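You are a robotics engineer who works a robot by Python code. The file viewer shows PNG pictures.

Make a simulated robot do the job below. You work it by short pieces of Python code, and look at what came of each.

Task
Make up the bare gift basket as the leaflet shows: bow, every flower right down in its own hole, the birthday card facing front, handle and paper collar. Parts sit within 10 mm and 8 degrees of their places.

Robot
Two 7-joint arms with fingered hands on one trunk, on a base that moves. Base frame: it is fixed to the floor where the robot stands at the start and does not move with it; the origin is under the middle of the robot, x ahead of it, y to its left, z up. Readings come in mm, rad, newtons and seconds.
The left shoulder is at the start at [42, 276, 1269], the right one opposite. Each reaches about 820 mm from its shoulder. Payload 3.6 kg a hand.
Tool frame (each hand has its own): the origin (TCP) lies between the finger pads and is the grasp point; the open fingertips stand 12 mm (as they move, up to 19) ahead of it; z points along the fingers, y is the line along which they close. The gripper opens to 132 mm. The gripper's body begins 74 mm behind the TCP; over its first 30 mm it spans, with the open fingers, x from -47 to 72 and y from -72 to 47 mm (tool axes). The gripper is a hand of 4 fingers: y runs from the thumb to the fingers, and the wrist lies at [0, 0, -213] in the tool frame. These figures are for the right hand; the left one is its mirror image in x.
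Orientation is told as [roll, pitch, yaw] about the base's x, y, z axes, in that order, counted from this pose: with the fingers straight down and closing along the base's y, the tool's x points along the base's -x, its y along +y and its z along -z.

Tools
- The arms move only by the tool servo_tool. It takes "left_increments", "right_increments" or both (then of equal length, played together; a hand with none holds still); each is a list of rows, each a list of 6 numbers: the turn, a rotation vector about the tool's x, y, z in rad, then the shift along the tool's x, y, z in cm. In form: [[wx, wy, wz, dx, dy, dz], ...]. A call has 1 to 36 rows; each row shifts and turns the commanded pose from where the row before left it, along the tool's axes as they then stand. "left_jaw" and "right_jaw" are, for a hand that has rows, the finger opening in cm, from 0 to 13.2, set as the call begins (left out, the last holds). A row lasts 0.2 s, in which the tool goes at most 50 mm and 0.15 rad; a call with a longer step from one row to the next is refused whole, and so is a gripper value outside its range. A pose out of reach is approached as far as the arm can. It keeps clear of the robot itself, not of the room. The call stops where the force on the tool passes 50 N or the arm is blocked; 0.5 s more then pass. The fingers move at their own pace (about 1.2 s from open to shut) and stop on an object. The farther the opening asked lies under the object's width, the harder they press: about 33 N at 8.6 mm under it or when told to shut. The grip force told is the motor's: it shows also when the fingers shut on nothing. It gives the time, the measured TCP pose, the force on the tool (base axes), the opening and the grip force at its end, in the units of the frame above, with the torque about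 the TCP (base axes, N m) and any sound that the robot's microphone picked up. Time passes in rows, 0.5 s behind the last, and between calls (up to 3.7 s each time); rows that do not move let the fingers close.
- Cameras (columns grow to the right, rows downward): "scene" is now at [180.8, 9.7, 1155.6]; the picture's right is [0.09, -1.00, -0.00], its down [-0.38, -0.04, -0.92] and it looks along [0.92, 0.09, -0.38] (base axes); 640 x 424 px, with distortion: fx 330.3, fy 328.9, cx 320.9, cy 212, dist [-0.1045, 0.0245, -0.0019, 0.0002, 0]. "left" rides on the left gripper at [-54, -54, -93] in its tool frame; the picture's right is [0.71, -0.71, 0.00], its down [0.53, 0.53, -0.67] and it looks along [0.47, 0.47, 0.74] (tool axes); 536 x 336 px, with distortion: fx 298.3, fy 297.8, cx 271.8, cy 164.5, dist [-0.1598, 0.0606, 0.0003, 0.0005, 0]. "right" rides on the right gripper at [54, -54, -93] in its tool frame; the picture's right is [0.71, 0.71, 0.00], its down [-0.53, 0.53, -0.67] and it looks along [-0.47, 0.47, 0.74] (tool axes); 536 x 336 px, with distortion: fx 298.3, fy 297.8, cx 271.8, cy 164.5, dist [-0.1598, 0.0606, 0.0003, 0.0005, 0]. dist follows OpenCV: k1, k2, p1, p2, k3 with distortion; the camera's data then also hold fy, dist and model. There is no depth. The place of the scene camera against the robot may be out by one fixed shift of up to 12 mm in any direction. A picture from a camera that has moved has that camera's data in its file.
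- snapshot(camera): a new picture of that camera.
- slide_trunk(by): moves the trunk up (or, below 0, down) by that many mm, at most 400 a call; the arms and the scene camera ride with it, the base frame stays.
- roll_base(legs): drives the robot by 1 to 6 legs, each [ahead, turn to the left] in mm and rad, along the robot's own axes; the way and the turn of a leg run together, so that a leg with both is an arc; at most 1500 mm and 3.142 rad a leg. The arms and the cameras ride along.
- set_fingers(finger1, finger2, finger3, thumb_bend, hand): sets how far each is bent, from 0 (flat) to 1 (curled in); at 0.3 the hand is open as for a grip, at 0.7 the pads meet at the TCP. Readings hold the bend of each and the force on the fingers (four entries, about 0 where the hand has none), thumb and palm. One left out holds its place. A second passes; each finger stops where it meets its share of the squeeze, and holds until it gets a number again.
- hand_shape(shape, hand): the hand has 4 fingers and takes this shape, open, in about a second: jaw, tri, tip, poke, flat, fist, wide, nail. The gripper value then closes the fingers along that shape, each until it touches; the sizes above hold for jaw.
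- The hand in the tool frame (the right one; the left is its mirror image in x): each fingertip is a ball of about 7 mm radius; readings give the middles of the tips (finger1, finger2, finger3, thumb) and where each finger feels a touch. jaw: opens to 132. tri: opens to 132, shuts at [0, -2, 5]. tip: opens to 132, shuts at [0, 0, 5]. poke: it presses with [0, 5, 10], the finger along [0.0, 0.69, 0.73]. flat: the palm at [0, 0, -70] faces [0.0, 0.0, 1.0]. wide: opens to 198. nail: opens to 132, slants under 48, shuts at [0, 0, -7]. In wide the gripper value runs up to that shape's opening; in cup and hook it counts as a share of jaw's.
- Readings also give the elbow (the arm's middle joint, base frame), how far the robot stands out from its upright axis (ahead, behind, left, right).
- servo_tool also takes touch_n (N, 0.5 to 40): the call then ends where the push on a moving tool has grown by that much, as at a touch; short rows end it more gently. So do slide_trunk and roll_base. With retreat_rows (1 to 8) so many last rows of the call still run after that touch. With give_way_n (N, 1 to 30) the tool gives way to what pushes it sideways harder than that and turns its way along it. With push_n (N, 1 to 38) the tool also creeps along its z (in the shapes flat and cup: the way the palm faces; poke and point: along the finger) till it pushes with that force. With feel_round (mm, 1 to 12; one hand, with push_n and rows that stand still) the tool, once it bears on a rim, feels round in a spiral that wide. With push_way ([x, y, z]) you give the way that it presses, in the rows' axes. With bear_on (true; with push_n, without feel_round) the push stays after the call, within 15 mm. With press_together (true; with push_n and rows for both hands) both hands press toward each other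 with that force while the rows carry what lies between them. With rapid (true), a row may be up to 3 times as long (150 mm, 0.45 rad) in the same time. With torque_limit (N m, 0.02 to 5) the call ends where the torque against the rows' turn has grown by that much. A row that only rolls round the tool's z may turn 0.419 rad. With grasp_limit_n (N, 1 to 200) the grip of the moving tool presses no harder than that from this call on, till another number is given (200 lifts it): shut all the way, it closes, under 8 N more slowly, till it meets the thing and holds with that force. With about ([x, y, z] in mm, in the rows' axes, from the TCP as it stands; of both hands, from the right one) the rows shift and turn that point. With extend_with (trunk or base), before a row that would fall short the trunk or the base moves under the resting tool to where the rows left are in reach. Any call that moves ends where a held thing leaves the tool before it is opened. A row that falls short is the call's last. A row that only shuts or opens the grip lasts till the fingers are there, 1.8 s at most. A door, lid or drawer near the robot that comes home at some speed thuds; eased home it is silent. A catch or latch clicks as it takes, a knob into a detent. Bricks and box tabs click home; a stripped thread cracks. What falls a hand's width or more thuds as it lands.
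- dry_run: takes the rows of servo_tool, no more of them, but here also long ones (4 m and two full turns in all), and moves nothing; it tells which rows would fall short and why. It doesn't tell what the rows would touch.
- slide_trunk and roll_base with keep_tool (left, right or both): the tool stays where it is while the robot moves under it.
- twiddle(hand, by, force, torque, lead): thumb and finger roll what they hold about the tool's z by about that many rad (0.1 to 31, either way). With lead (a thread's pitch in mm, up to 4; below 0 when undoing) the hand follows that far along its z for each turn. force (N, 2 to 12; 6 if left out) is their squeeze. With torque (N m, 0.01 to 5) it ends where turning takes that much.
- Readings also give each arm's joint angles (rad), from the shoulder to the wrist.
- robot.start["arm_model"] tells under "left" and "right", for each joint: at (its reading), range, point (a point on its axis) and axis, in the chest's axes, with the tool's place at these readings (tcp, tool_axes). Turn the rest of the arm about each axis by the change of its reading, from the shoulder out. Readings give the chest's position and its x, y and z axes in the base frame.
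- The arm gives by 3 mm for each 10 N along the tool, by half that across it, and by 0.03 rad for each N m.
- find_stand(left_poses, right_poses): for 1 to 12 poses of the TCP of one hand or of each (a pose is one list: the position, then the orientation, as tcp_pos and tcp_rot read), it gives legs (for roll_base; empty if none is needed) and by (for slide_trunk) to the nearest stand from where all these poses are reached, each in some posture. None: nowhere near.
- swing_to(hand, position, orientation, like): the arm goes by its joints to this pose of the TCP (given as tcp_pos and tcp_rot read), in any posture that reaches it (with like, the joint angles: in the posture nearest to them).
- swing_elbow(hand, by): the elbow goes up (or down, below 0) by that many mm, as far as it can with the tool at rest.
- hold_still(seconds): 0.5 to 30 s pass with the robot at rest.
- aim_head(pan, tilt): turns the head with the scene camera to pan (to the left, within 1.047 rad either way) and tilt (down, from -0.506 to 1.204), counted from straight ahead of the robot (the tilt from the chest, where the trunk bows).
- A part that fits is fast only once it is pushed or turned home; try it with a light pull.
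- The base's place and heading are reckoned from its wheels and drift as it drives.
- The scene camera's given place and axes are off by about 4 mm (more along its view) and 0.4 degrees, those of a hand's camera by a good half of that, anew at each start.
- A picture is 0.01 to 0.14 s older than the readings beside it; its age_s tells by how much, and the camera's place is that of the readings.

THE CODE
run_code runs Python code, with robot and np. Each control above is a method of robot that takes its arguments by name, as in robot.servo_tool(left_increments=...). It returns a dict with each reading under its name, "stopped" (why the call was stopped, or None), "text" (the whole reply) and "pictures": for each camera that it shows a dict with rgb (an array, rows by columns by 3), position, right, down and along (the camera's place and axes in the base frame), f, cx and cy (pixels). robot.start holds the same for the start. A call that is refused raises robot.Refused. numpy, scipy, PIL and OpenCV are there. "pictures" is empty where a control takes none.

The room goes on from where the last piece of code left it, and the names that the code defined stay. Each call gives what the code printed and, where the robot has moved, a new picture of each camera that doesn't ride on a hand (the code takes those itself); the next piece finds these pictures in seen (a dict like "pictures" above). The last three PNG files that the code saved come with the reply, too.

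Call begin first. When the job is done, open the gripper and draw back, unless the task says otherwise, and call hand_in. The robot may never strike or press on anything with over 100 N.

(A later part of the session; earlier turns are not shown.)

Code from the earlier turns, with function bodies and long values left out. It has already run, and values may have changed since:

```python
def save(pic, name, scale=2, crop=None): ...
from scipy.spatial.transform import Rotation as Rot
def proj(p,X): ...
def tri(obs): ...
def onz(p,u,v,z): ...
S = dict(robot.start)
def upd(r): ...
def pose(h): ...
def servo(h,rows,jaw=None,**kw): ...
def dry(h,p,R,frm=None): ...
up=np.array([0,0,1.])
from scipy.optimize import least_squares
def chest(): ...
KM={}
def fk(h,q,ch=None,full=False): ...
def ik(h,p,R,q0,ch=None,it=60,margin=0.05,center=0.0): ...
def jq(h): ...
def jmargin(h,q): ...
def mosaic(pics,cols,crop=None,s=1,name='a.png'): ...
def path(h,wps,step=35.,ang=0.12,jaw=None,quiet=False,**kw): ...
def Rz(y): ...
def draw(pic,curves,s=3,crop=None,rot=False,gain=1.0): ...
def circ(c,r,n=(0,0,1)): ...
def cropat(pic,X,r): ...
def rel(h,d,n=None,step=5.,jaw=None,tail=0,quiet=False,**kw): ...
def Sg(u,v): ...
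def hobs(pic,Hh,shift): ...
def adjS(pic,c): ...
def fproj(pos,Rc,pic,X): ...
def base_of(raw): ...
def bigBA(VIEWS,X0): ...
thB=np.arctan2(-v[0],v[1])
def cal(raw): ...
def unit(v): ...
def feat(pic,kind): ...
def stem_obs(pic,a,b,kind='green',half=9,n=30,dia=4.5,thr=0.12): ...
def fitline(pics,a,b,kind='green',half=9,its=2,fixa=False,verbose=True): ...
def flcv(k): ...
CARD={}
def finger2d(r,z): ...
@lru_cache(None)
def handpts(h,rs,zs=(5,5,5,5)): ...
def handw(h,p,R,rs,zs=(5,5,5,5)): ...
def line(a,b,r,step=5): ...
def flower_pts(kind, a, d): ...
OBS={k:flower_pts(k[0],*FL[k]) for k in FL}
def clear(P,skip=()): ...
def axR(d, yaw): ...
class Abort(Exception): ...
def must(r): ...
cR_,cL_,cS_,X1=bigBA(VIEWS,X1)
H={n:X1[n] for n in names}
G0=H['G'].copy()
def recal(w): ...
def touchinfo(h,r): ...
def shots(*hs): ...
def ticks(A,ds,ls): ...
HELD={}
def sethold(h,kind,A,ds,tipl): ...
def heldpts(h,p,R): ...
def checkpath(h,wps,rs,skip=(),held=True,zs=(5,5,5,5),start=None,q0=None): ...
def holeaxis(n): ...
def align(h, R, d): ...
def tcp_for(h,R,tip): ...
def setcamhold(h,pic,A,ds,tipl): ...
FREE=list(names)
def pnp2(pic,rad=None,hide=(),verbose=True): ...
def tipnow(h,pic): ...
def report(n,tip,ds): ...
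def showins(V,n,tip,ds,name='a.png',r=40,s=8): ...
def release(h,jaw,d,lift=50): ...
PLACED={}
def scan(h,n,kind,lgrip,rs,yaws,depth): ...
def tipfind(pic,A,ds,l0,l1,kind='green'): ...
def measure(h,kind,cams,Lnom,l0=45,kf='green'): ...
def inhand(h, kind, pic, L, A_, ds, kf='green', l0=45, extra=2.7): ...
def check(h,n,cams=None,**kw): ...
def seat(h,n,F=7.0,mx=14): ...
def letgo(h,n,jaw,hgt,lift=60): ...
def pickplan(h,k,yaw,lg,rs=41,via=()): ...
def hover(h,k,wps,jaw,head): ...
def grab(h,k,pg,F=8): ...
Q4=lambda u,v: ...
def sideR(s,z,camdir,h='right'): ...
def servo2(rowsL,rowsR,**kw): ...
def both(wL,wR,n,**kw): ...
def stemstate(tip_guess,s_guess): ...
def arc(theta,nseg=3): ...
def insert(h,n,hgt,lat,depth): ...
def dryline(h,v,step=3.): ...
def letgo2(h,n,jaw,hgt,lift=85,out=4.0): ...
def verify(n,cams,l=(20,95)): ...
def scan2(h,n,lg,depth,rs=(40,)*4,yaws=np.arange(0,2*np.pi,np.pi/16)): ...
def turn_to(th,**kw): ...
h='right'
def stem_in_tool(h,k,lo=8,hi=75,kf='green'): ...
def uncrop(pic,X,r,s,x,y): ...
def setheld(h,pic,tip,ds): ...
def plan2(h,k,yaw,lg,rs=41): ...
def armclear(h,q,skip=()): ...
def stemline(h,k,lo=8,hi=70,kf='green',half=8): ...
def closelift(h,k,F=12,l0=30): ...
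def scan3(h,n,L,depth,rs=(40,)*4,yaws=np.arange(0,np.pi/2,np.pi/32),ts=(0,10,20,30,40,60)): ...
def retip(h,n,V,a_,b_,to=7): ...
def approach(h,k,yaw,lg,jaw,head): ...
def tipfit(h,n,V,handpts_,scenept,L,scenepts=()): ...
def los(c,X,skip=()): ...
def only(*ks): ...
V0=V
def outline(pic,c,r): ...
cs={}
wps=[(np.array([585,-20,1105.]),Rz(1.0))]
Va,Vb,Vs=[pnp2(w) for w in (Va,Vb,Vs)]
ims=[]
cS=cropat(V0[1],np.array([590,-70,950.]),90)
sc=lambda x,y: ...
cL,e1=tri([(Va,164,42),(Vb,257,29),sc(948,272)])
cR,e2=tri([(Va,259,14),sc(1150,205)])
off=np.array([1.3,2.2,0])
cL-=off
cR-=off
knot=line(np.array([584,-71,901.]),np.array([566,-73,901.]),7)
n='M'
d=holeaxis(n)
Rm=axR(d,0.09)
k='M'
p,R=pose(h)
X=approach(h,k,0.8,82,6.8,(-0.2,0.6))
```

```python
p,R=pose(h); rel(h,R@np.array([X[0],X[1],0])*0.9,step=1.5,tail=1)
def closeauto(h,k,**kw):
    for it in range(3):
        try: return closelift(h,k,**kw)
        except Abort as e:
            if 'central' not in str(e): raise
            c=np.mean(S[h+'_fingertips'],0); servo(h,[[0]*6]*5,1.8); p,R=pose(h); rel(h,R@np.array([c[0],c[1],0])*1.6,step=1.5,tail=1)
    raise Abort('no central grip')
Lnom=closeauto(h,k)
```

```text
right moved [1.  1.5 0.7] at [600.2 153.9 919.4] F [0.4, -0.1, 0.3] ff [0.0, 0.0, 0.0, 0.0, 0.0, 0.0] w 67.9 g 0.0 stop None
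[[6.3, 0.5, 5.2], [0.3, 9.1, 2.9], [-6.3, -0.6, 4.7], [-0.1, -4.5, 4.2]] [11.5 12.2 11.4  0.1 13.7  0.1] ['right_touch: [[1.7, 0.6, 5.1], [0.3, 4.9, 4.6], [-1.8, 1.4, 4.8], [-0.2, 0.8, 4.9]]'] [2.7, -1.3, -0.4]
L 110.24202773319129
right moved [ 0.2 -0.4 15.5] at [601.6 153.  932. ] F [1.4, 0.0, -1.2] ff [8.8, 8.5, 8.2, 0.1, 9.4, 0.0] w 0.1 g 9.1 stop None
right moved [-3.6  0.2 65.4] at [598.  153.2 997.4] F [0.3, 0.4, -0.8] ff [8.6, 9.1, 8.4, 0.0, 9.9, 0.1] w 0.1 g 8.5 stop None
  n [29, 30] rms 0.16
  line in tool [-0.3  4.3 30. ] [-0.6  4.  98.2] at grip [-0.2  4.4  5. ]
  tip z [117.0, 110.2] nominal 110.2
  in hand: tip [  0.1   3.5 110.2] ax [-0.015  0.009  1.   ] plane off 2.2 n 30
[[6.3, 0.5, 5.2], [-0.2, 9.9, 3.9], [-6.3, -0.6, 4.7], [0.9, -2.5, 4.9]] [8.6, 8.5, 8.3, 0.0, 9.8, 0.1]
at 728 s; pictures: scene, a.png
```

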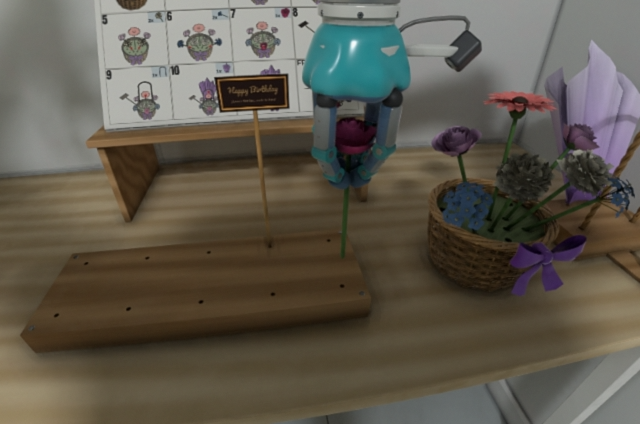

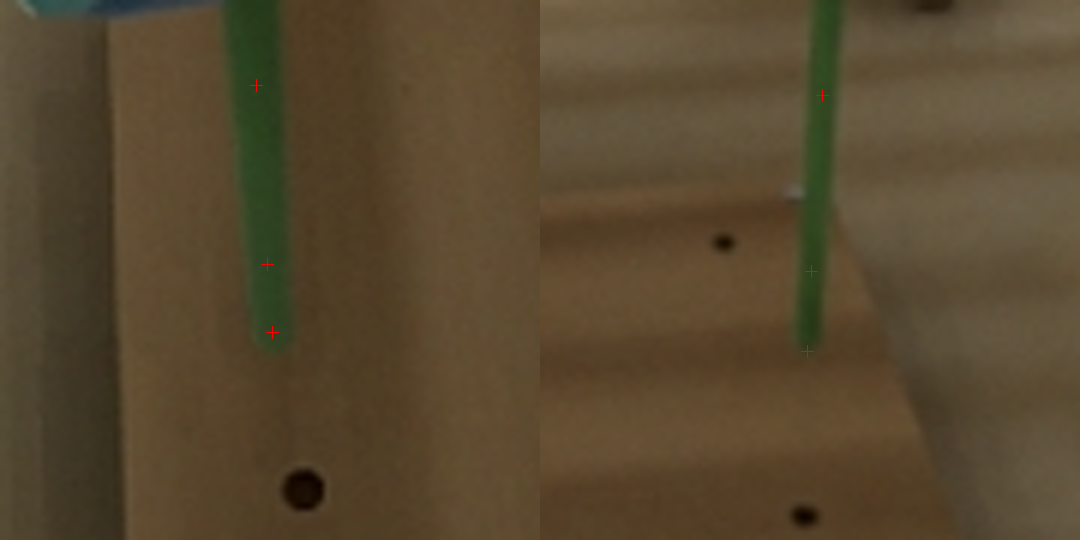

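```python
HELD[h]['grip']=np.array([0.2,3.6,4.7])
must(rel(h,[0,0,40],step=10))
r=upd(robot.roll_base(legs=[[-100,0]])); print(S['robot x, y, heading'],r['stopped'])
r=upd(robot.slide_trunk(by=140)); print(r['stopped'],S['chest position'],pose(h)[0],S['left_tcp_pos'])
upd(robot.aim_head(pan=-0.55,tilt=0.65))
n='M'; d=holeaxis(n); p,R=pose(h)
for yaw in (0.09,1.66):
    Rn=align(h,axR(d,yaw),d); pre=tcp_for(h,Rn,H[n]+d*25); fin=tcp_for(h,Rn,H[n]-d*45)
    wps=[(pre+d*70+[0,70,30],Rn),(pre+d*60,Rn),(pre,Rn)]
    res=checkpath(h,wps+[(fin,Rn)],(7,)*4); print(' line of sight',los(pre+Rn@[54,-54,-93],H[n]),los(pre-d*18+Rn@[54,-54,-93],H[n]))
    r=dry(h,[w[0] for w in wps]+[fin+(-d)*8],[w[1] for w in wps]+[Rn])
Vs=pnp2(shots('scene')[0]); save(draw(Vs,[(H[x],(255,255,0)) for x in FREE],3,cropat(Vs,G0+[0,0,30],70),gain=1.6),'a.png')
```

```text
right moved [-0.1 -0.8 41. ] at [ 597.9  152.4 1038.2] F [-0.3, -1.3, 0.5] ff [8.7, 9.3, 8.4, 0.0, 10.3, 0.0] w 0.1 g 7.9 stop None
[43.9, 173.0, 0.141] None
None [48.4, 174.2, 1382.0] [ 497.8  139.1 1175.6] [358.8, 565.9, 1423.7]
   [ 500.  -11. 1071.] (15.1, 'pCL') ikerr 0.0 jm 0.02 q [ 0.65  1.   -1.06  2.28 -2.76  1.46  2.98] wrist [ 372.  -21. 1241.]
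   [ 507.  -80. 1033.] (4.6, 'pCL') ikerr 0.0 jm 0.03 q [ 0.51  1.18 -1.05  2.22 -2.8   1.18  2.96] wrist [ 378.  -91. 1203.]
   [543. -77. 986.] (2.2, 'rim') ikerr 0.0 jm 0.02 q [ 0.53  1.06 -1.09  1.98 -2.84  1.06  2.91] wrist [ 415.  -87. 1156.]
   [586. -73. 931.] (2.1, 'rim') ikerr 0.7 jm 0.02 q [ 0.6   0.93 -1.17  1.67 -2.84  0.89  2.89] wrist [ 459.  -83. 1102.]
 line of sight (-1.8, 'rim') (-2.7, 'rim')
every row is in reach
right fingertips at the last pose, as now bent (base frame): [[590.0, -72.0, 918.0], [593.0, -62.0, 922.0], [599.0, -71.0, 925.0], [595.0, -76.0, 921.0]]
   [ 501.   -7. 1072.] (15.1, 'pCL') ikerr 0.0 jm 0.12 q [ 1.42  1.01 -1.97  2.29 -2.74  1.22  2.06] wrist [ 368.  -16. 1238.]
   [ 507.  -76. 1034.] (4.6, 'pCL') ikerr 0.4 jm 0.02 q [ 0.45  1.13 -0.98  2.22 -2.84  1.21  1.34] wrist [ 375.  -86. 1201.]
   [544. -73. 987.] (2.2, 'rim') ikerr 2.7 jm 0.02 q [ 0.53  1.05 -1.08  1.98 -2.84  1.07  1.34] wrist [ 416.  -83. 1157.]
   [587. -69. 932.] (2.1, 'rim') ikerr 3.5 jm 0.02 q [ 0.63  0.93 -1.22  1.67 -2.84  0.89  1.36] wrist [ 461.  -79. 1103.]
 line of sight (1.0, 'pCR') (-1.9, 'pCR')
right hand would fall short: row 5, 6 (row 5: joint 5 at its end (1 is at the shoulder); short by 35.0 mm and 0.0 rad; another posture of the arm reaches the last pose; with extend_with the robot looks for a place from which the rows are in reach)
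right fingertips at the last pose, as now bent (base frame): [[595.0, -73.0, 922.0], [586.0, -68.0, 916.0], [594.0, -61.0, 922.0], [598.0, -67.0, 924.0]]
no holes
at 735 s; pictures: scene, a.png
```

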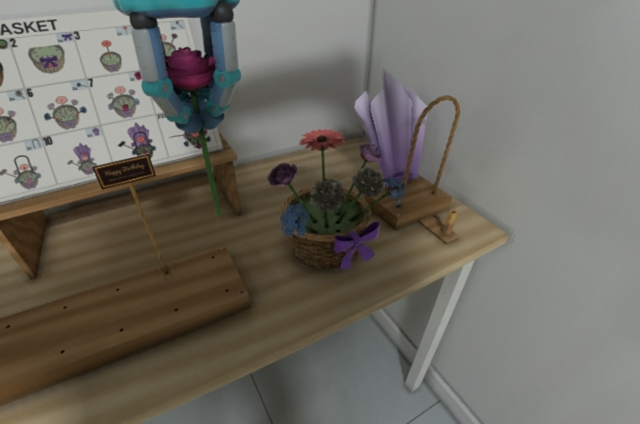

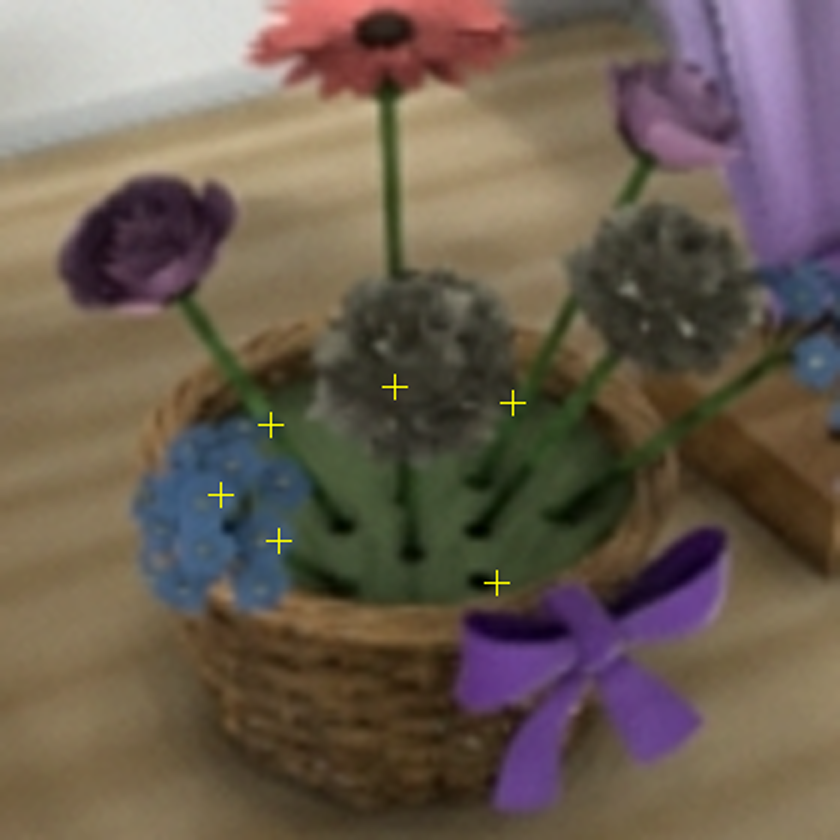

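```python
def postures(h,p,R,N=60,seed=0):
    rng=np.random.default_rng(seed); rg=KM[h]['rg']; out=[]
    for i in range(N):
        q0=jq(h)+rng.normal(0,0.7,7); q,e1,e2=ik(h,p,R,q0,it=80,margin=0.02)
        if e1<0.5 and e2<0.005: out.append((jmargin(h,q).min(),q,fk(h,q,full=True)[2][3]))
    return sorted(out,key=lambda x:-x[0])
for yaw in (0.09,1.66):
    Rn=align(h,axR(d,yaw),d); print('yaw',yaw)
    for t in (60,-45):
        for m,q,e in postures(h,tcp_for(h,Rn,H[n]+d*t),Rn)[:12:3]: print('  ',t,round(m,2),q.round(2),e.round())
print(jq(h),S['right_elbow'])
```

```text
yaw 0.09
   60 0.08 [ 1.61  0.92 -2.49  2.11  0.12 -0.9   0.9 ] [ 411. -219. 1441.]
   60 0.04 [ 0.43  1.09 -0.95  2.12 -2.82  1.16  2.85] [ 264. -340. 1248.]
   60 0.04 [ 0.42  1.09 -0.94  2.12 -2.82  1.16  2.84] [ 263. -340. 1246.]
   60 0.04 [ 0.5   1.12 -1.04  2.12 -2.82  1.14  2.92] [ 275. -341. 1262.]
   -45 0.39 [ 1.27  0.86 -2.17  1.67  0.18 -0.73  0.64] [ 405. -227. 1346.]
   -45 0.02 [ 1.46 -0.38  2.53  1.66 -0.25 -0.84  2.86] [ 350.   99. 1298.]
yaw 1.66
   60 0.05 [ 1.62  0.88 -2.51  2.12  0.1  -0.94 -0.61] [ 416. -207. 1441.]
   -45 0.05 [ 1.45  0.67 -2.51  1.67  0.08 -0.73 -0.51] [ 430. -163. 1374.]
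[ 1.616  0.705 -1.497  1.726 -1.468  1.363  2.238] [433.3, -141.0, 1447.0]
at 735 s; pictures: none, as the robot has not moved
```

```python
ch0=chest()
def chest_at(back,dth,dz):
    x,y,th=S['robot x, y, heading']; c=np.array([x,y,0]); fw=np.array([np.cos(th),np.sin(th),0]); Q=Rot.from_rotvec([0,0,dth]).as_matrix(); piv=c+fw*40
    return (piv+Q@(ch0[0]-piv)-Q@fw*back+[0,0,dz],Q@ch0[1])
def bestm(h,poses,ch,N=14,seed=1):
    rng=np.random.default_rng(seed); best=(-1,None)
    for i in range(N):
        q=np.array([1.1,1.0,-1.1,2.0,-2.1,1.4,2.0])+rng.normal(0,0.3,7); m=9; qs=[]
        for p,R in poses:
            q,e1,e2=ik(h,p,R,q,ch=ch,it=50,margin=0.02)
            if e1>1 or e2>0.01 or q[4]>-0.5: m=-1; break
            m=min(m,jmargin(h,q).min()); qs.append(q.round(2))
        if m>best[0]: best=(round(m,2),qs)
    return best
for yaw in (0.09,1.66):
    Rn=align(h,axR(d,yaw),d); poses=[(tcp_for(h,Rn,H[n]+d*t),Rn) for t in (60,0,-50)]
    for back,dth,dz in ((0,0,-70),(0,0,-140),(80,0,0),(80,0,-70),(80,0,-140),(0,-0.3,-70),(0,-0.3,-140)):
        b=bestm(h,poses,chest_at(back,dth,dz),N=8); print(yaw,(back,dth,dz),b[0],b[1] and (b[1][0],b[1][-1]))
```

```text
0.09 (0, 0, -70) 0.12 (array([ 0.45,  1.15, -0.79,  2.26, -2.65,  1.3 ,  2.78]), array([ 0.5 ,  0.95, -0.89,  1.84, -2.74,  1.07,  2.67]))
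0.09 (0, 0, -140) 0.16 (array([ 0.39,  1.03, -0.43,  2.35, -2.5 ,  1.57,  2.57]), array([ 0.41,  0.88, -0.57,  1.98, -2.66,  1.31,  2.46]))
0.09 (80, 0, 0) 0.17 (array([ 0.69,  1.03, -1.11,  1.85, -2.67,  1.03,  2.82]), array([ 0.74,  0.77, -1.17,  1.3 , -2.67,  0.75,  2.7 ]))
0.09 (80, 0, -70) 0.27 (array([ 0.7 ,  1.09, -0.94,  1.98, -2.54,  1.18,  2.73]), array([ 0.73,  0.86, -1.02,  1.51, -2.6 ,  0.94,  2.6 ]))
0.09 (80, 0, -140) 0.33 (array([ 0.69,  1.08, -0.69,  2.06, -2.41,  1.38,  2.6 ]), array([ 0.7 ,  0.89, -0.8 ,  1.66, -2.53,  1.14,  2.48]))
0.09 (0, -0.3, -70) 0.28 (array([ 0.92,  0.9 , -1.16,  1.97, -2.53,  1.15,  2.69]), array([ 0.9 ,  0.67, -1.22,  1.5 , -2.58,  0.91,  2.57]))
0.09 (0, -0.3, -140) 0.37 (array([ 0.97,  0.94, -1.01,  2.05, -2.39,  1.3 ,  2.62]), array([ 0.94,  0.73, -1.1 ,  1.65, -2.49,  1.07,  2.51]))
1.66 (0, 0, -70) 0.09 (array([ 0.67,  1.25, -1.08,  2.28, -2.69,  1.23,  1.42]), array([ 0.67,  1.03, -1.15,  1.86, -2.77,  1.01,  1.33]))
1.66 (0, 0, -140) 0.14 (array([ 0.62,  1.25, -0.77,  2.37, -2.48,  1.4 ,  1.27]), array([ 0.6 ,  1.06, -0.88,  2.  , -2.64,  1.19,  1.16]))
1.66 (80, 0, 0) 0.14 (array([ 0.85,  1.07, -1.34,  1.86, -2.71,  0.98,  1.44]), array([ 0.85,  0.8 , -1.38,  1.31, -2.71,  0.71,  1.34]))
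1.66 (80, 0, -70) 0.27 (array([ 1.07,  1.19, -1.45,  2.  , -2.55,  1.02,  1.48]), array([ 1.01,  0.94, -1.49,  1.53, -2.59,  0.79,  1.4 ]))
1.66 (80, 0, -140) 0.42 (array([ 1.4 ,  1.29, -1.66,  2.09, -2.37,  0.99,  1.51]), array([ 1.28,  1.05, -1.69,  1.68, -2.45,  0.8 ,  1.48]))
1.66 (0, -0.3, -70) 0.27 (array([ 1.16,  0.95, -1.48,  1.98, -2.55,  1.03,  1.36]), array([ 1.09,  0.7 , -1.52,  1.51, -2.59,  0.8 ,  1.28]))
1.66 (0, -0.3, -140) 0.42 (array([ 1.47,  1.03, -1.64,  2.07, -2.37,  0.99,  1.44]), array([ 1.34,  0.8 , -1.68,  1.67, -2.44,  0.81,  1.38]))
at 735 s; pictures: none, as the robot has not moved
```

```python
turn_to(-0.16)
r=upd(robot.slide_trunk(by=-70)); print(r['stopped'],S['chest position'],pose(h)[0],S['left_tcp_pos'])
upd(robot.aim_head(pan=-0.22,tilt=0.6))
p,R=pose(h)
Rn=align(h,axR(d,0.09),d); pre=tcp_for(h,Rn,H[n]+d*25); fin=tcp_for(h,Rn,H[n]-d*45)
wps=[(pre+d*80+[-15,20,0],Rn),(pre+d*45,Rn),(pre,Rn)]
res=checkpath(h,wps+[(fin,Rn)],(7,)*4); r=dry(h,[w[0] for w in wps]+[fin+(-d)*8],[w[1] for w in wps]+[Rn])
Vs=shots('scene')[0]; mosaic([draw(Vs,[(H[x],(255,255,0)) for x in ('M','CL','CR','BR','PR','PL','G')],10,cropat(Vs,G0+[-20,0,0],36),gain=1.9)],1,None,1,'a.png')
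```

```text
base [43.1, 190.7, -0.163] None R [464.1, 20.1, 1178.1] L [460.2, 468.2, 1425.0]
None [45.8, 187.3, 1313.7] [ 465.7   20.2 1109.1] [459.5, 470.1, 1355.8]
   [ 479.  -62. 1049.] (32.9, 'pCL') ikerr 0.0 jm 0.03 q [ 1.18  1.   -1.43  2.17 -2.5   1.16  2.97] wrist [ 351.  -72. 1218.]
   [ 516.  -80. 1022.] (22.0, 'bow') ikerr 0.0 jm 0.05 q [ 1.16  0.97 -1.45  1.99 -2.5   1.03  2.89] wrist [ 387.  -90. 1191.]
   [543. -77. 986.] (2.2, 'rim') ikerr 0.0 jm 0.13 q [ 1.13  0.88 -1.47  1.82 -2.53  0.95  2.85] wrist [ 415.  -87. 1156.]
   [586. -73. 931.] (2.1, 'rim') ikerr 0.0 jm 0.16 q [ 1.09  0.72 -1.5   1.51 -2.53  0.8   2.78] wrist [ 458.  -83. 1100.]
every row is in reach
right fingertips at the last pose, as now bent (base frame): [[590.0, -74.0, 917.0], [593.0, -64.0, 921.0], [599.0, -73.0, 924.0], [596.0, -77.0, 920.0]]
at 740 s; pictures: scene, a.png
```

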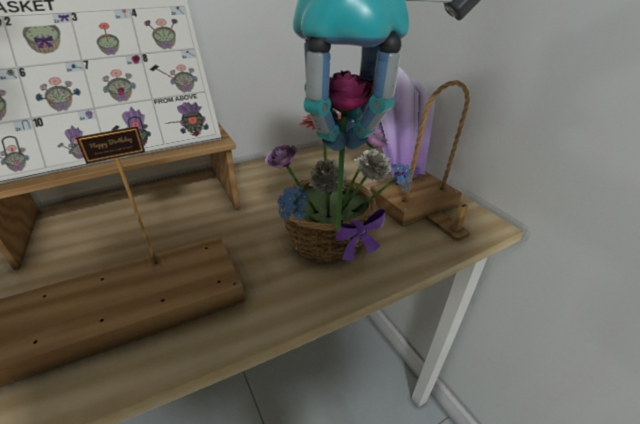

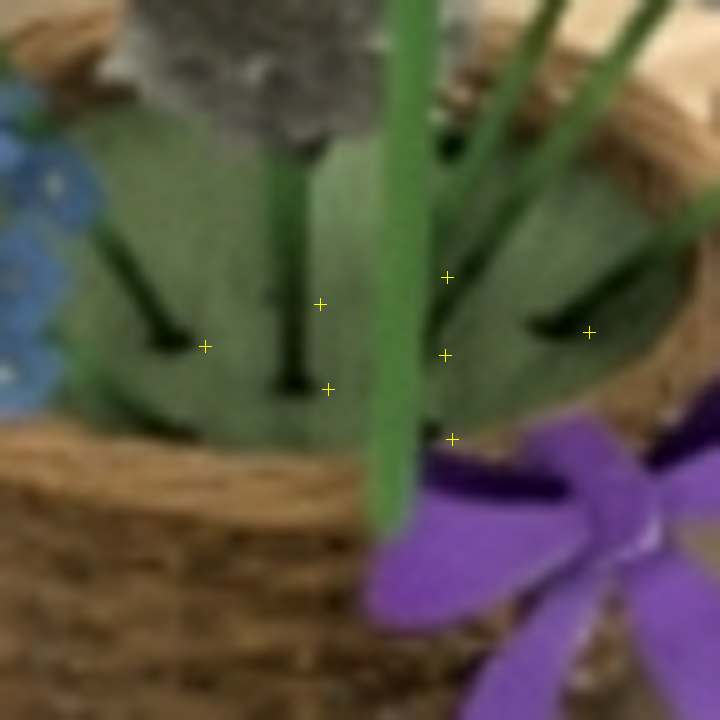

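```python
LM={'sC1':np.array([594.0,233.5,836.1]),'sB1':np.array([585.8,318.2,836.2]),'sM':np.array([602.3,149.5,836.1]),'sC2':np.array([668,411.8,836.1])}
must(path(h,[(np.array([500,-15,1085.]),align(h,axR(unit(up+d),0.3),unit(up+d)))],step=20))
V=shots(h,'scene')
cv_=[(H[x],(255,255,0)) for x in H]+[(v,(0,255,255)) for v in LM.values()]
mosaic([draw(V[0],cv_,2,None,gain=1.6)],1,None,1,'a.png'); mosaic([draw(V[1],cv_,4,(60,150,400,330),gain=1.6)],1,None,1,'b.png')
```

```text
right at [ 500.3  -16.  1085.4] err [ 0.3 -1.   0.4] angerr 0.1 F [0.1, 0.2, -0.5] w 0.1 stop None q [ 1.43  0.82 -1.4   1.88 -1.9   1.28  2.52]
at 742 s; pictures: scene, a.png, b.png
```

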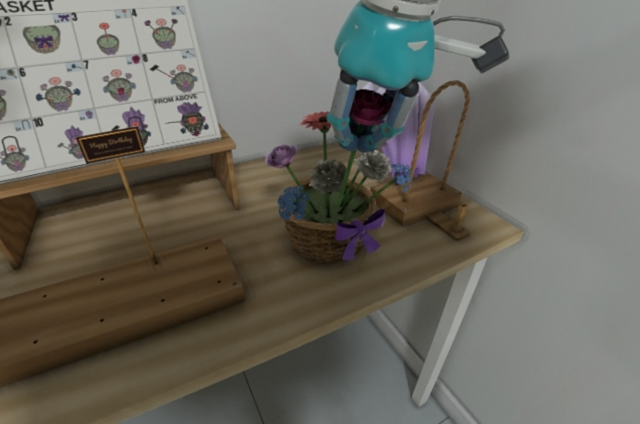

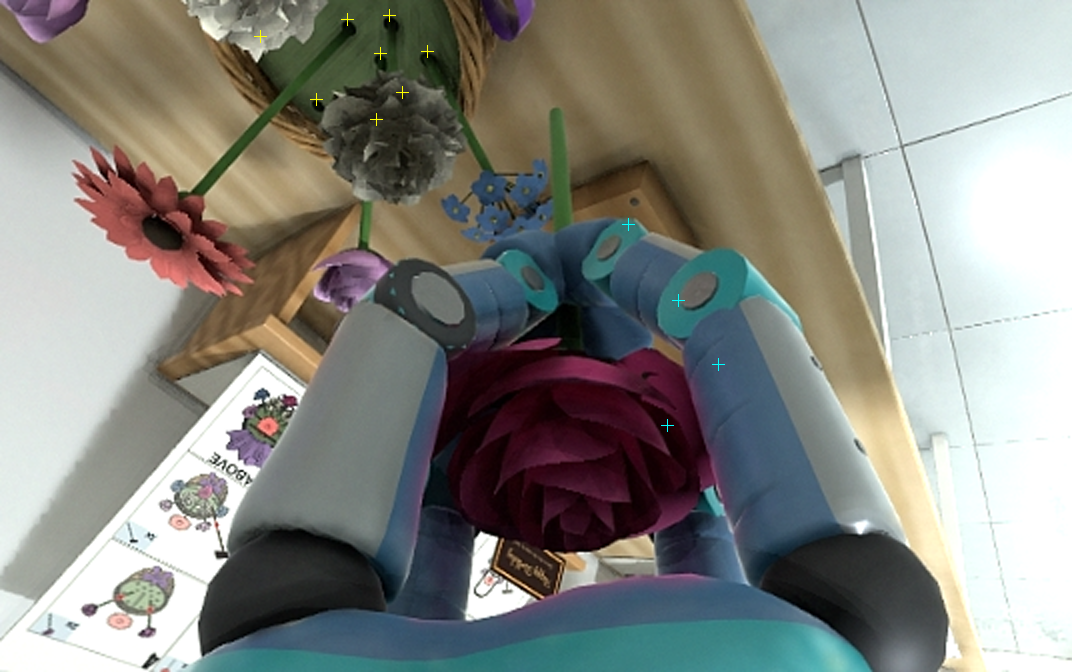

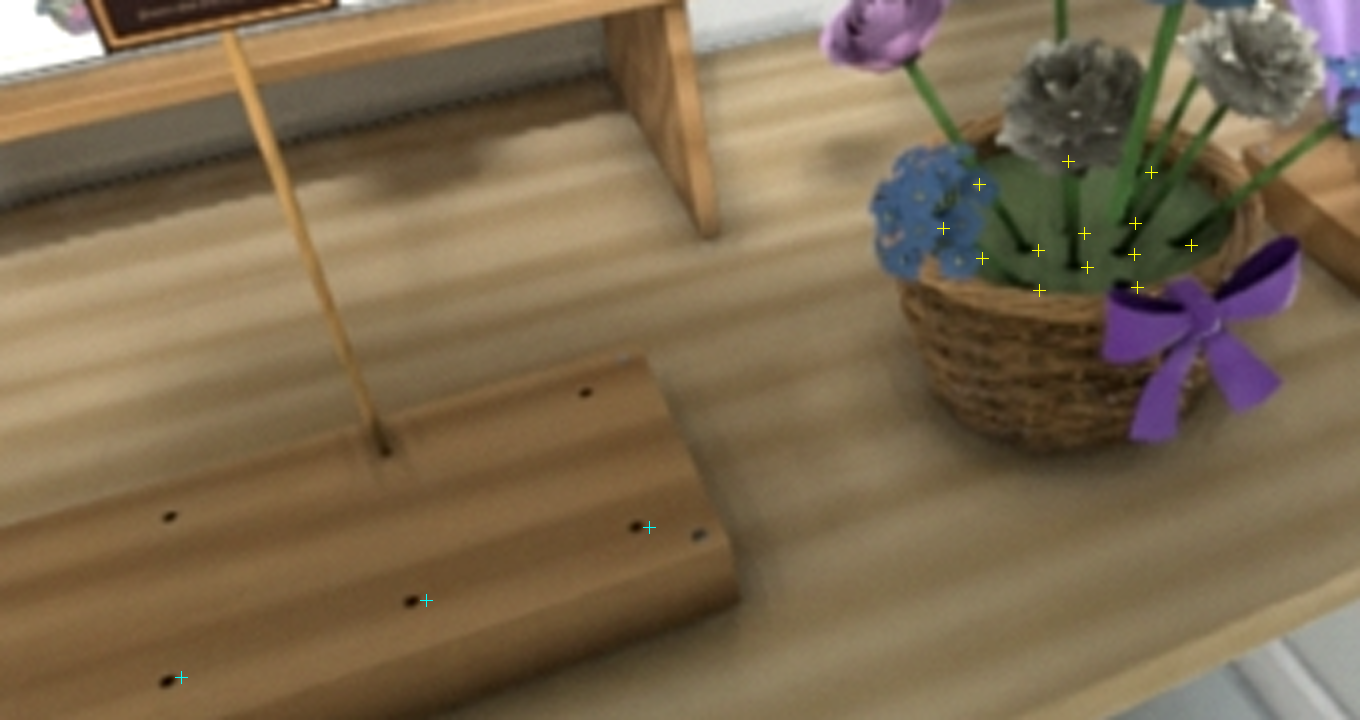

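```python
def dark(pic,u,v,r=3):
    g=np.asarray(pic['rgb']).astype(float).sum(-1); U,Vv=int(round(u)),int(round(v)); W_=g[Vv-r:Vv+r+1,U-r:U+r+1]; lo=W_.min(); hi=np.percentile(W_,80)
    w=np.clip((lo+0.55*(hi-lo))-W_,0,None); yy,xx=np.mgrid[-r:r+1,-r:r+1]; return np.array([U+(w*xx).sum()/w.sum(),Vv+(w*yy).sum()/w.sum()])
def fitshift(obs,piv=None):
    piv=G0.copy() if piv is None else piv
    T=lambda x,X: piv+Rot.from_rotvec([0,0,x[3]]).apply(X-piv)+x[:3]
    s=least_squares(lambda x: np.concatenate([(proj(w,T(x,X))[0]-uv)/sg for w,X,uv,sg in obs]+[[x[2]/0.7,x[3]/0.006]]),np.zeros(4),x_scale=[1,1,1,.002],loss='soft_l1')
    print('shift',s.x[:3].round(1),'turn',round(s.x[3],4),'res',s.fun.round(1)); return s.x,piv
def applyshift(x,piv):
    global G0,thB
    Q=Rot.from_rotvec([0,0,x[3]]); T=lambda X: piv+Q.apply(np.array(X,float)-piv)+[x[0],x[1],0]
    for D in (H,LM):
        for k_ in D: D[k_]=T(D[k_])
    for k_ in OBS: OBS[k_]=np.c_[T(OBS[k_][:,:3]),OBS[k_][:,3]]
    X1['fK']=T(X1['fK']); G0=T(G0); thB+=x[3]
    global CARD
    CARD={k_:T(v) for k_,v in CARD.items()} if isinstance(CARD,dict) else T(CARD)
s4=lambda x,y:(60+(x+.5)/4-.5,150+(y+.5)/4-.5); s2=lambda x,y:((x+.5)/2-.5,(y+.5)/2-.5)
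obs=[(V[1],LM[k_],dark(V[1],*s4(*xy)),0.3) for k_,xy in (('sM',(636,526)),('sC1',(412,602)),('sB1',(167,681)))]
obs+=[(V[1],H[k_],dark(V[1],*s4(*xy),2),0.5) for k_,xy in (('CL',(1073,266)),('PL',(1025,249)),('BR',(1177,243)),('CR',(1120,252)))]
obs+=[(V[0],H[k_],dark(V[0],*s2(*xy),4),0.7) for k_,xy in (('G',(348,29)),('CL',(390,24)),('BL',(428,60)))]
x,piv=fitshift(obs); print(type(CARD),X1['fK'])
applyshift(x,piv); print(G0,thB,H['M'])
cv_=[(H[x],(255,255,0)) for x in H]
mosaic([draw(V[0],cv_,8,(140,0,230,70),gain=1.9),draw(V[1],cv_,8,(290,175,380,245),gain=1.9)],2,None,1,'a.png')
```

```text
shift [2.6 5.1 0.7] turn 0.0075 res [ 0.7  0.2  0.9 -0.1 -0.4 -0.6  0.5  1.2  1.1  1.  -1.   0.1 -0.4  0.8  0.7  0.2 -0.2  0.8 -0.3  1.4  1.   1.2]
<class 'dict'> [684.447 242.116 835.947]
[674.262 -57.327 878.653] 0.10262814484011916 [627.474 -62.079 878.615]
at 742 s; pictures: a.png
```

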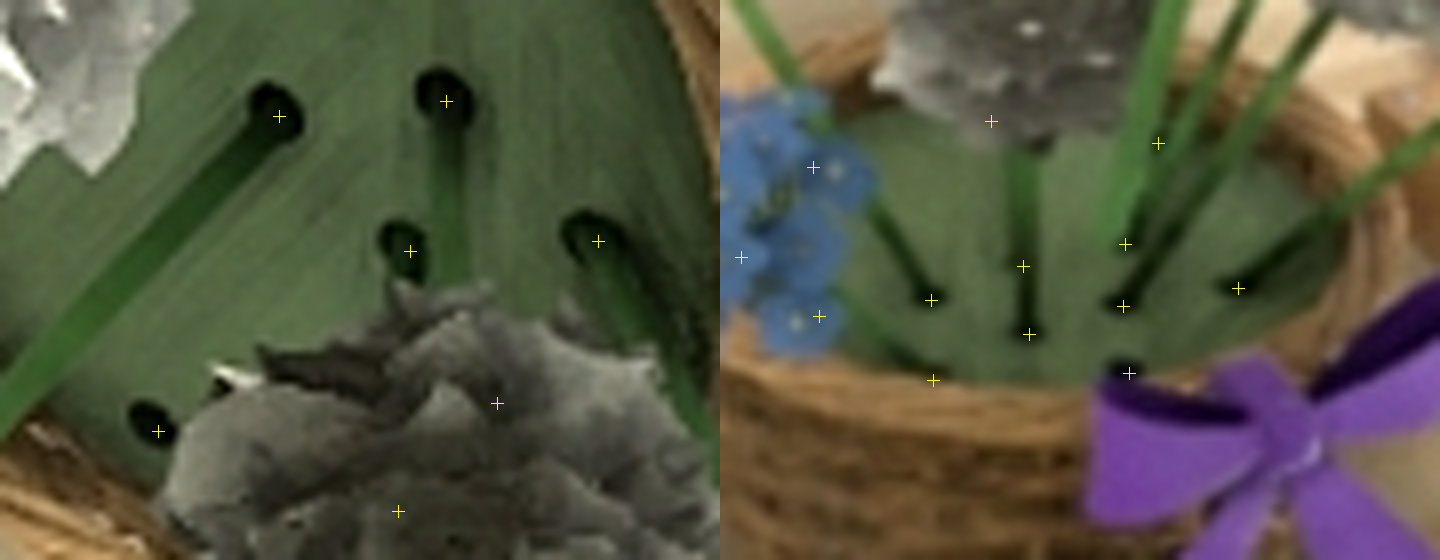

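```python
d=holeaxis(n); best=[]
for yaw in np.arange(0.0,0.36,0.04):
    Rn=align(h,axR(d,yaw),d); c=[min(clear(handw(h,tcp_for(h,Rn,H[n]+d*t),Rn,(7,)*4),only(o_))[0] for t in (-45,-30,-15,0)) for o_ in ('pCL','pCR','bow')]; print(round(yaw,2),c); best.append((min(c[:2]),yaw))
yaw=max(best)[1]; Rn=align(h,axR(d,yaw),d); pre=tcp_for(h,Rn,H[n]+d*25); fin=tcp_for(h,Rn,H[n]-d*45)
wps=[(pre+d*65+[-10,15,0],Rn),(pre+d*25,Rn)]
res=checkpath(h,wps+[(fin,Rn)],(7,)*4); r=dry(h,[w[0] for w in wps]+[fin+(-d)*8],[w[1] for w in wps]+[Rn])
assert 'every row' in r['text'] and min(x[0] for x in res[:2])>5
must(path(h,wps,step=12))
V=shots(h,'scene'); tip,ds=tipnow(h,V[0]); report(n,tip,ds); print(S[h+'_fingertips'],S[h+'_finger forces'])
c0=H[n]+d*30; cv_=[(tip,(255,0,0)),(tip-ds*15,(255,0,0)),(tip-ds*40,(255,0,0)),(H[n],(255,255,0)),(H[n]+d*((tip-H[n])@d),(0,255,255))]
mosaic([draw(w,cv_,8,cropat(w,c0,40),gain=1.8,rot='hand' in w) for w in V],2,None,1,'a.png')
```

```text
0.0 [8.0, -0.3, 3.9]
0.04 [9.3, 1.1, 3.8]
0.08 [8.2, 2.5, 3.6]
0.12 [6.7, 3.9, 3.5]
0.16 [5.2, 5.4, 3.4]
0.2 [3.8, 6.9, 3.3]
0.24 [2.4, 7.2, 3.3]
0.28 [1.0, 5.8, 3.2]
0.32 [-0.4, 4.3, 3.1]
   [ 496.  -62. 1037.] (26.8, 'pCL') ikerr 0.0 jm 0.12 q [ 1.18  0.97 -1.45  2.09 -2.5   1.11  2.88] wrist [ 368.  -73. 1207.]
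   [ 531.  -74. 1006.] (10.3, 'bow') ikerr 0.0 jm 0.14 q [ 1.16  0.92 -1.47  1.91 -2.51  0.99  2.81] wrist [ 402.  -85. 1175.]
   [589. -68. 931.] (2.1, 'rim') ikerr 0.0 jm 0.2 q [ 1.1   0.7  -1.51  1.49 -2.53  0.79  2.72] wrist [ 461.  -79. 1100.]
every row is in reach
right fingertips at the last pose, as now bent (base frame): [[592.0, -69.0, 917.0], [595.0, -58.0, 921.0], [602.0, -67.0, 924.0], [598.0, -72.0, 920.0]]
right at [ 531.8  -76.  1004.9] err [ 1.  -1.7 -1. ] angerr 0.17 F [1.0, 0.3, 0.9] w 0.1 stop None q [ 1.07  0.92 -1.35  1.92 -2.5   1.05  2.72]
tip above hole 49.8 lateral [ 0.1 -1.8 -0.1] angle err 0.1
[[6.3, 0.5, 5.2], [-0.5, 10.1, 4.0], [-6.3, -0.6, 4.7], [0.8, -4.0, 4.6]] [9.9, 10.4, 9.7, 0.1, 8.9, 0.0]
at 745 s; pictures: scene, a.png
```

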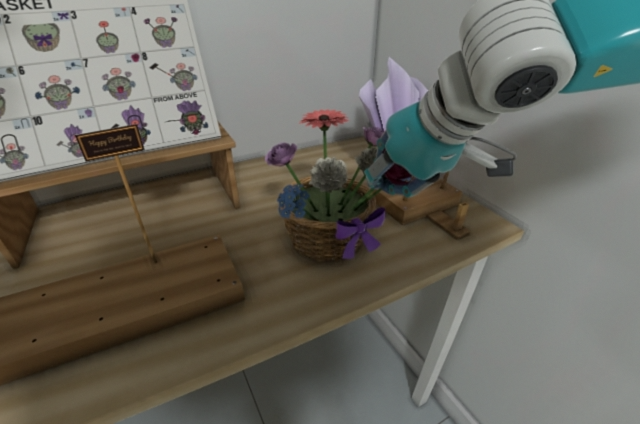

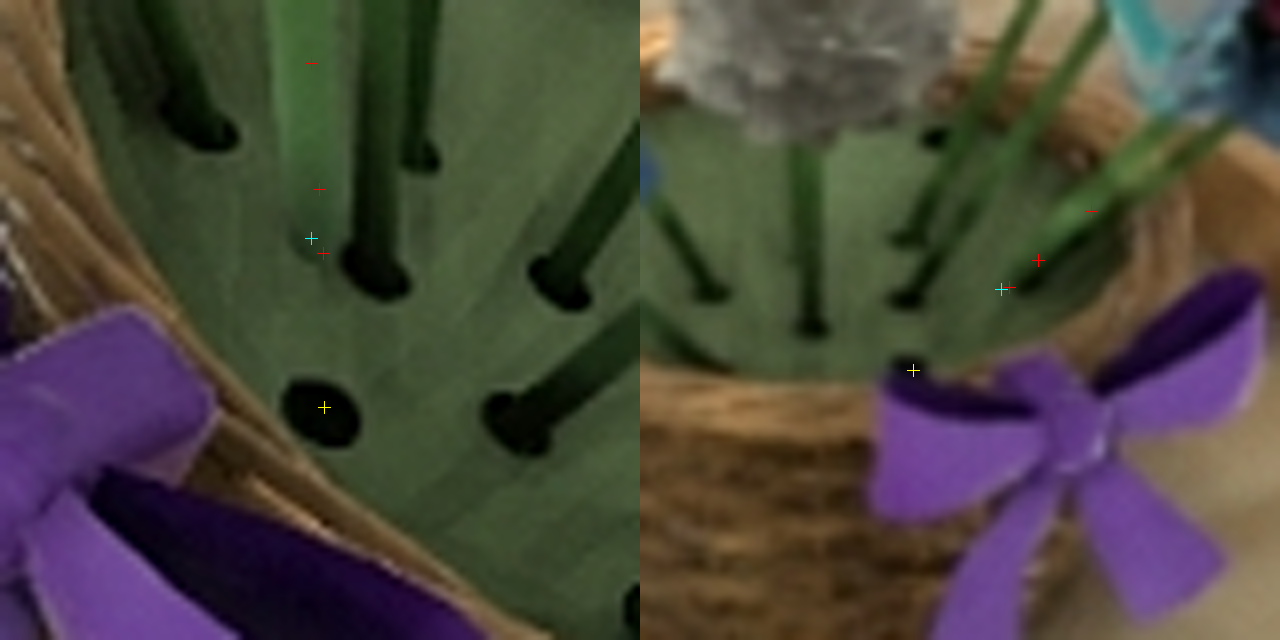

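```python
hgt,lat=report(n,tip,ds)
must(rel(h,-lat*0.6-d*(hgt-12),step=3,touch_n=2.5,tail=1))
V,hgt,lat=check(h,n)
```

```text
tip above hole 49.8 lateral [ 0.1 -1.8 -0.1] angle err 0.1
right moved [ 23.6   4.2 -28.4] at [555.1 -71.6 976.7] F [1.0, -0.4, 1.1] ff [9.8, 10.4, 9.6, 0.1, 8.9, 0.0] w 0.1 g 8.4 stop None
  pnp right ['HR', 'OR'] rms px 0.11 shift [0.7 0.3 0.2]
no holes
tip above hole 11.9 lateral [1.1 0.6 0.9] angle err 0.1
   scene sees stem off by [-2.5 -1.7 -2.1] first/last 0.4 -5.4 23
at 749 s; pictures: scene, a.png
```

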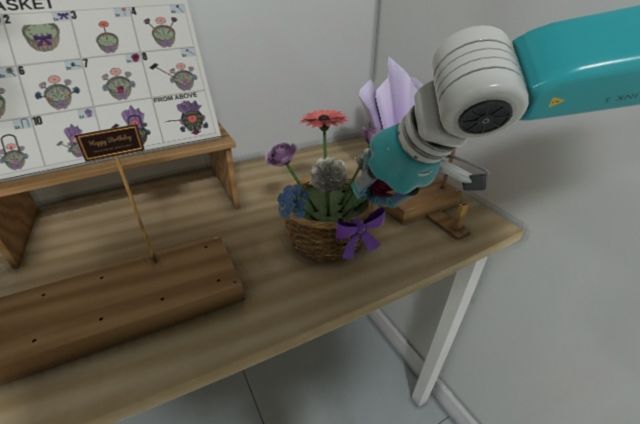

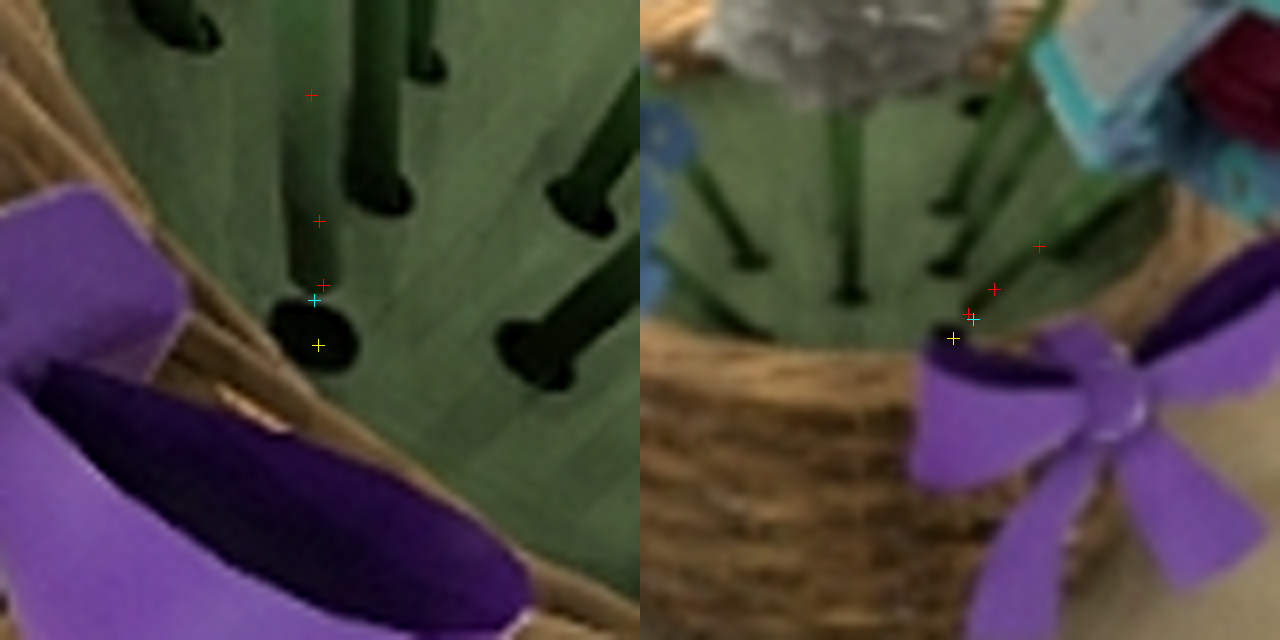

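```python
assert dryline(h,-d*(hgt+54))
rel(h,-lat*1.0,step=2,tail=1); FREE.remove(n); p0=pose(h)[0]; h0=hgt
r=rel(h,-d*(hgt+45+8),step=2.5,touch_n=2.5); print('depth',h0-(pose(h)[0]-p0)@-d,touchinfo(h,r))
r=upd(robot.hold_still(seconds=1.0)); print(S['right_mean force'],np.dot(S['right_mean force'],d),S[h+'_fingertips'])
V=shots(h,'scene'); tip,ds=tipnow(h,V[0]); report(n,tip,ds)
mosaic([draw(V[0],[],2,(100,0,440,336),gain=1.6,rot=True),draw(V[1],[],6,cropat(V[1],H[n]+d*50,56),gain=1.4)],2,None,1,'a.png')
```

```text
every row is in reach
right moved [-2.2 -0.6 -2.2] at [552.9 -72.3 974.6] F [0.4, 0.8, 0.0] ff [9.8, 10.5, 9.9, 0.1, 9.0, 0.0] w 0.1 g 9.1 stop None
right moved [ 34.7   5.  -44.5] at [587.6 -67.3 930.1] F [0.5, -0.2, 1.0] ff [11.3, 10.9, 10.5, 0.0, 12.8, 0.0] w 0.1 g 9.9 stop stopped in row 24 (right hand): the force on the tool changed by as much as was asked; the commanded pose now lies on the row's line, as far along as the tool got
depth -44.730101802049965 ['right_touch: [[2.0, 0.2, 5.1], [-1.1, 5.6, 4.0], [-1.5, 0.3, 5.1], [1.0, 0.1, 5.5]]']
[-0.49, 0.17, 1.1] 1.155788840235335 [[5.3, 0.1, 4.5], [-0.5, 10.1, 4.0], [-5.0, -0.5, 5.1], [0.1, -3.3, 5.0]]
tip above hole -43.6 lateral [-0.8 -0.6 -0.7] angle err 0.2
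at 757 s; pictures: scene, a.png
```

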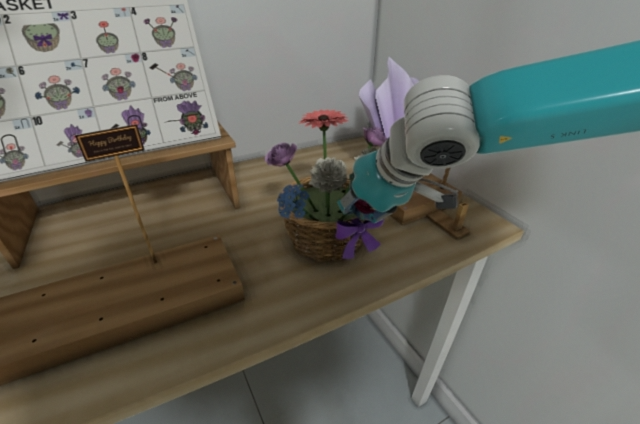

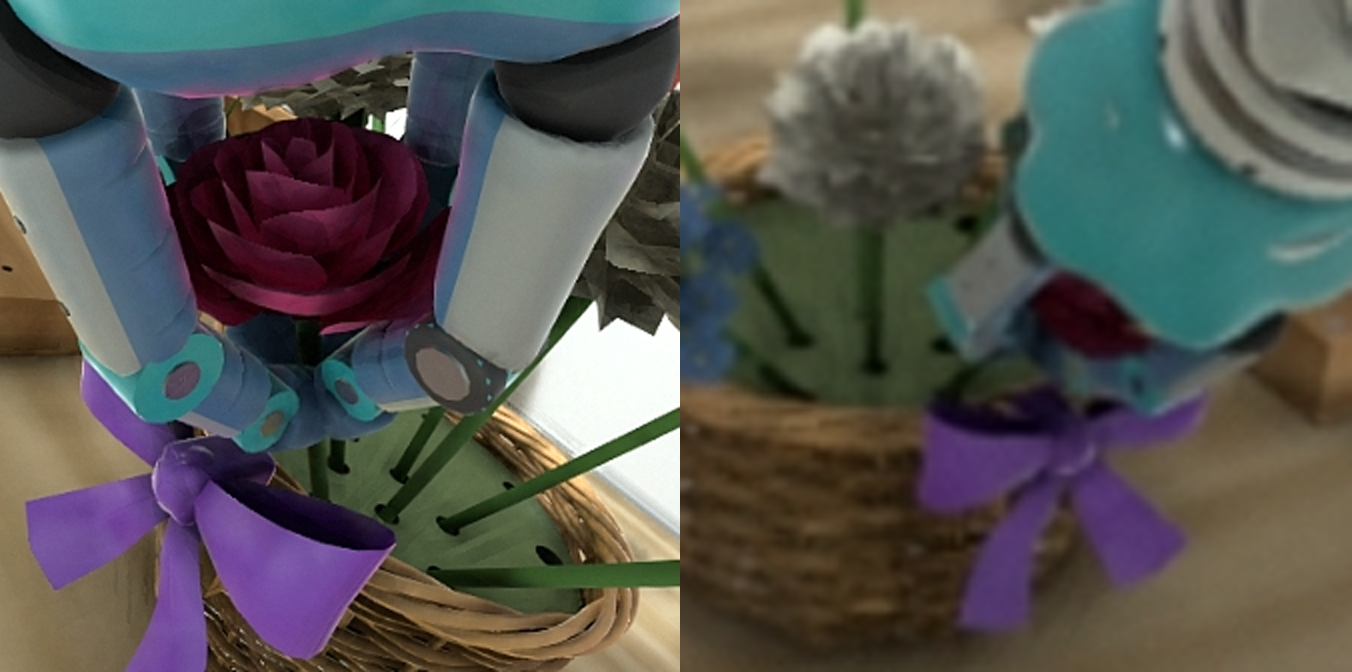

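```python
r=rel(h,-d*5,step=1.0,touch_n=4); print('depth',h0-(pose(h)[0]-p0)@-d)
rel(h,d*0.7,step=1,quiet=True)
servo(h,[[0]*6]*5,1.4); HELD.pop(h); p,R=pose(h); o=unit(-up+d*d[2])
def stepto(v,jaw):
    r=rel(h,v,step=2,tail=1,quiet=True); r=servo(h,[[0]*6]*4,jaw); print(pose(h)[0].round(1),S[h+'_width'],S[h+'_finger forces'],S[h+'_wrist_force'],touchinfo(h,r))
stepto(d*8+R@[0,2.0,0],2.8)
stepto(d*7,4.4)
stepto(d*7,6.4)
stepto(d*6+o*2,6.4)
pz=pose(h)[0]; r=rel(h,d*60+o*2,step=4,touch_n=2.0)
if r['stopped'] and 'left the tool' in r['stopped']: r=rel(h,pz+d*60+o*2-pose(h)[0],step=4,touch_n=2.0)
must(r); PLACED[n]=(H[n]-d*44.7,d); OBS['pM']=flower_pts('M',H[n]+d*(30-44.7),unit(d+0.05*o))
must(rel(h,d*25+o*0,step=8))
V=shots(h,'scene')
mosaic([draw(V[0],[],2,(100,0,440,336),gain=1.6,rot=True),draw(V[1],[],4,cropat(V[1],G0+[0,0,50],84),gain=1.4)],2,None,1,'a.png')
```

```text
right moved [-0.3  1.2 -2.2] at [587.5 -67.6 930. ] F [-1.4, -0.3, 3.5] ff [13.4, 12.4, 12.0, 0.1, 16.0, 0.0] w 0.1 g 11.7 stop stopped in row 5 (right hand): the force on the tool changed by as much as was asked; the commanded pose now lies on the row's line, as far along as the tool got
depth -44.72868004560015
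[583.5 -68.8 936.1] 27.3 [0.0, 0.0, 0.0, 0.1, 0.0, 0.0] [-0.6, -0.6, -0.1] []
[578.5 -68.3 941.5] 43.6 [0.0, 0.0, 0.0, 0.1, 0.0, 0.1] [-0.6, 0.2, -0.6] []
[574.5 -67.7 947.4] 63.1 [0.0, 0.0, 0.0, 0.1, 0.1, 0.0] [-0.7, -0.7, 0.5] []
[568.1 -68.1 951.5] 63.1 [0.0, 0.0, 0.0, 0.0, 0.1, 0.0] [0.7, 0.2, -0.5] []
right moved [-37.1  -4.8  45.4] at [531.  -72.9 996.9] F [0.1, 0.3, 0.1] ff [0.0, 0.0, 0.0, 0.0, 0.0, 0.0] w 63.1 g 0.1 stop None
right moved [-16.    0.3  18.1] at [ 515.   -72.6 1015. ] F [1.0, -0.9, -0.3] ff [0.0, 0.1, 0.0, 0.0, 0.0, 0.0] w 63.1 g 0.0 stop None
at 776 s; pictures: scene, a.png
```

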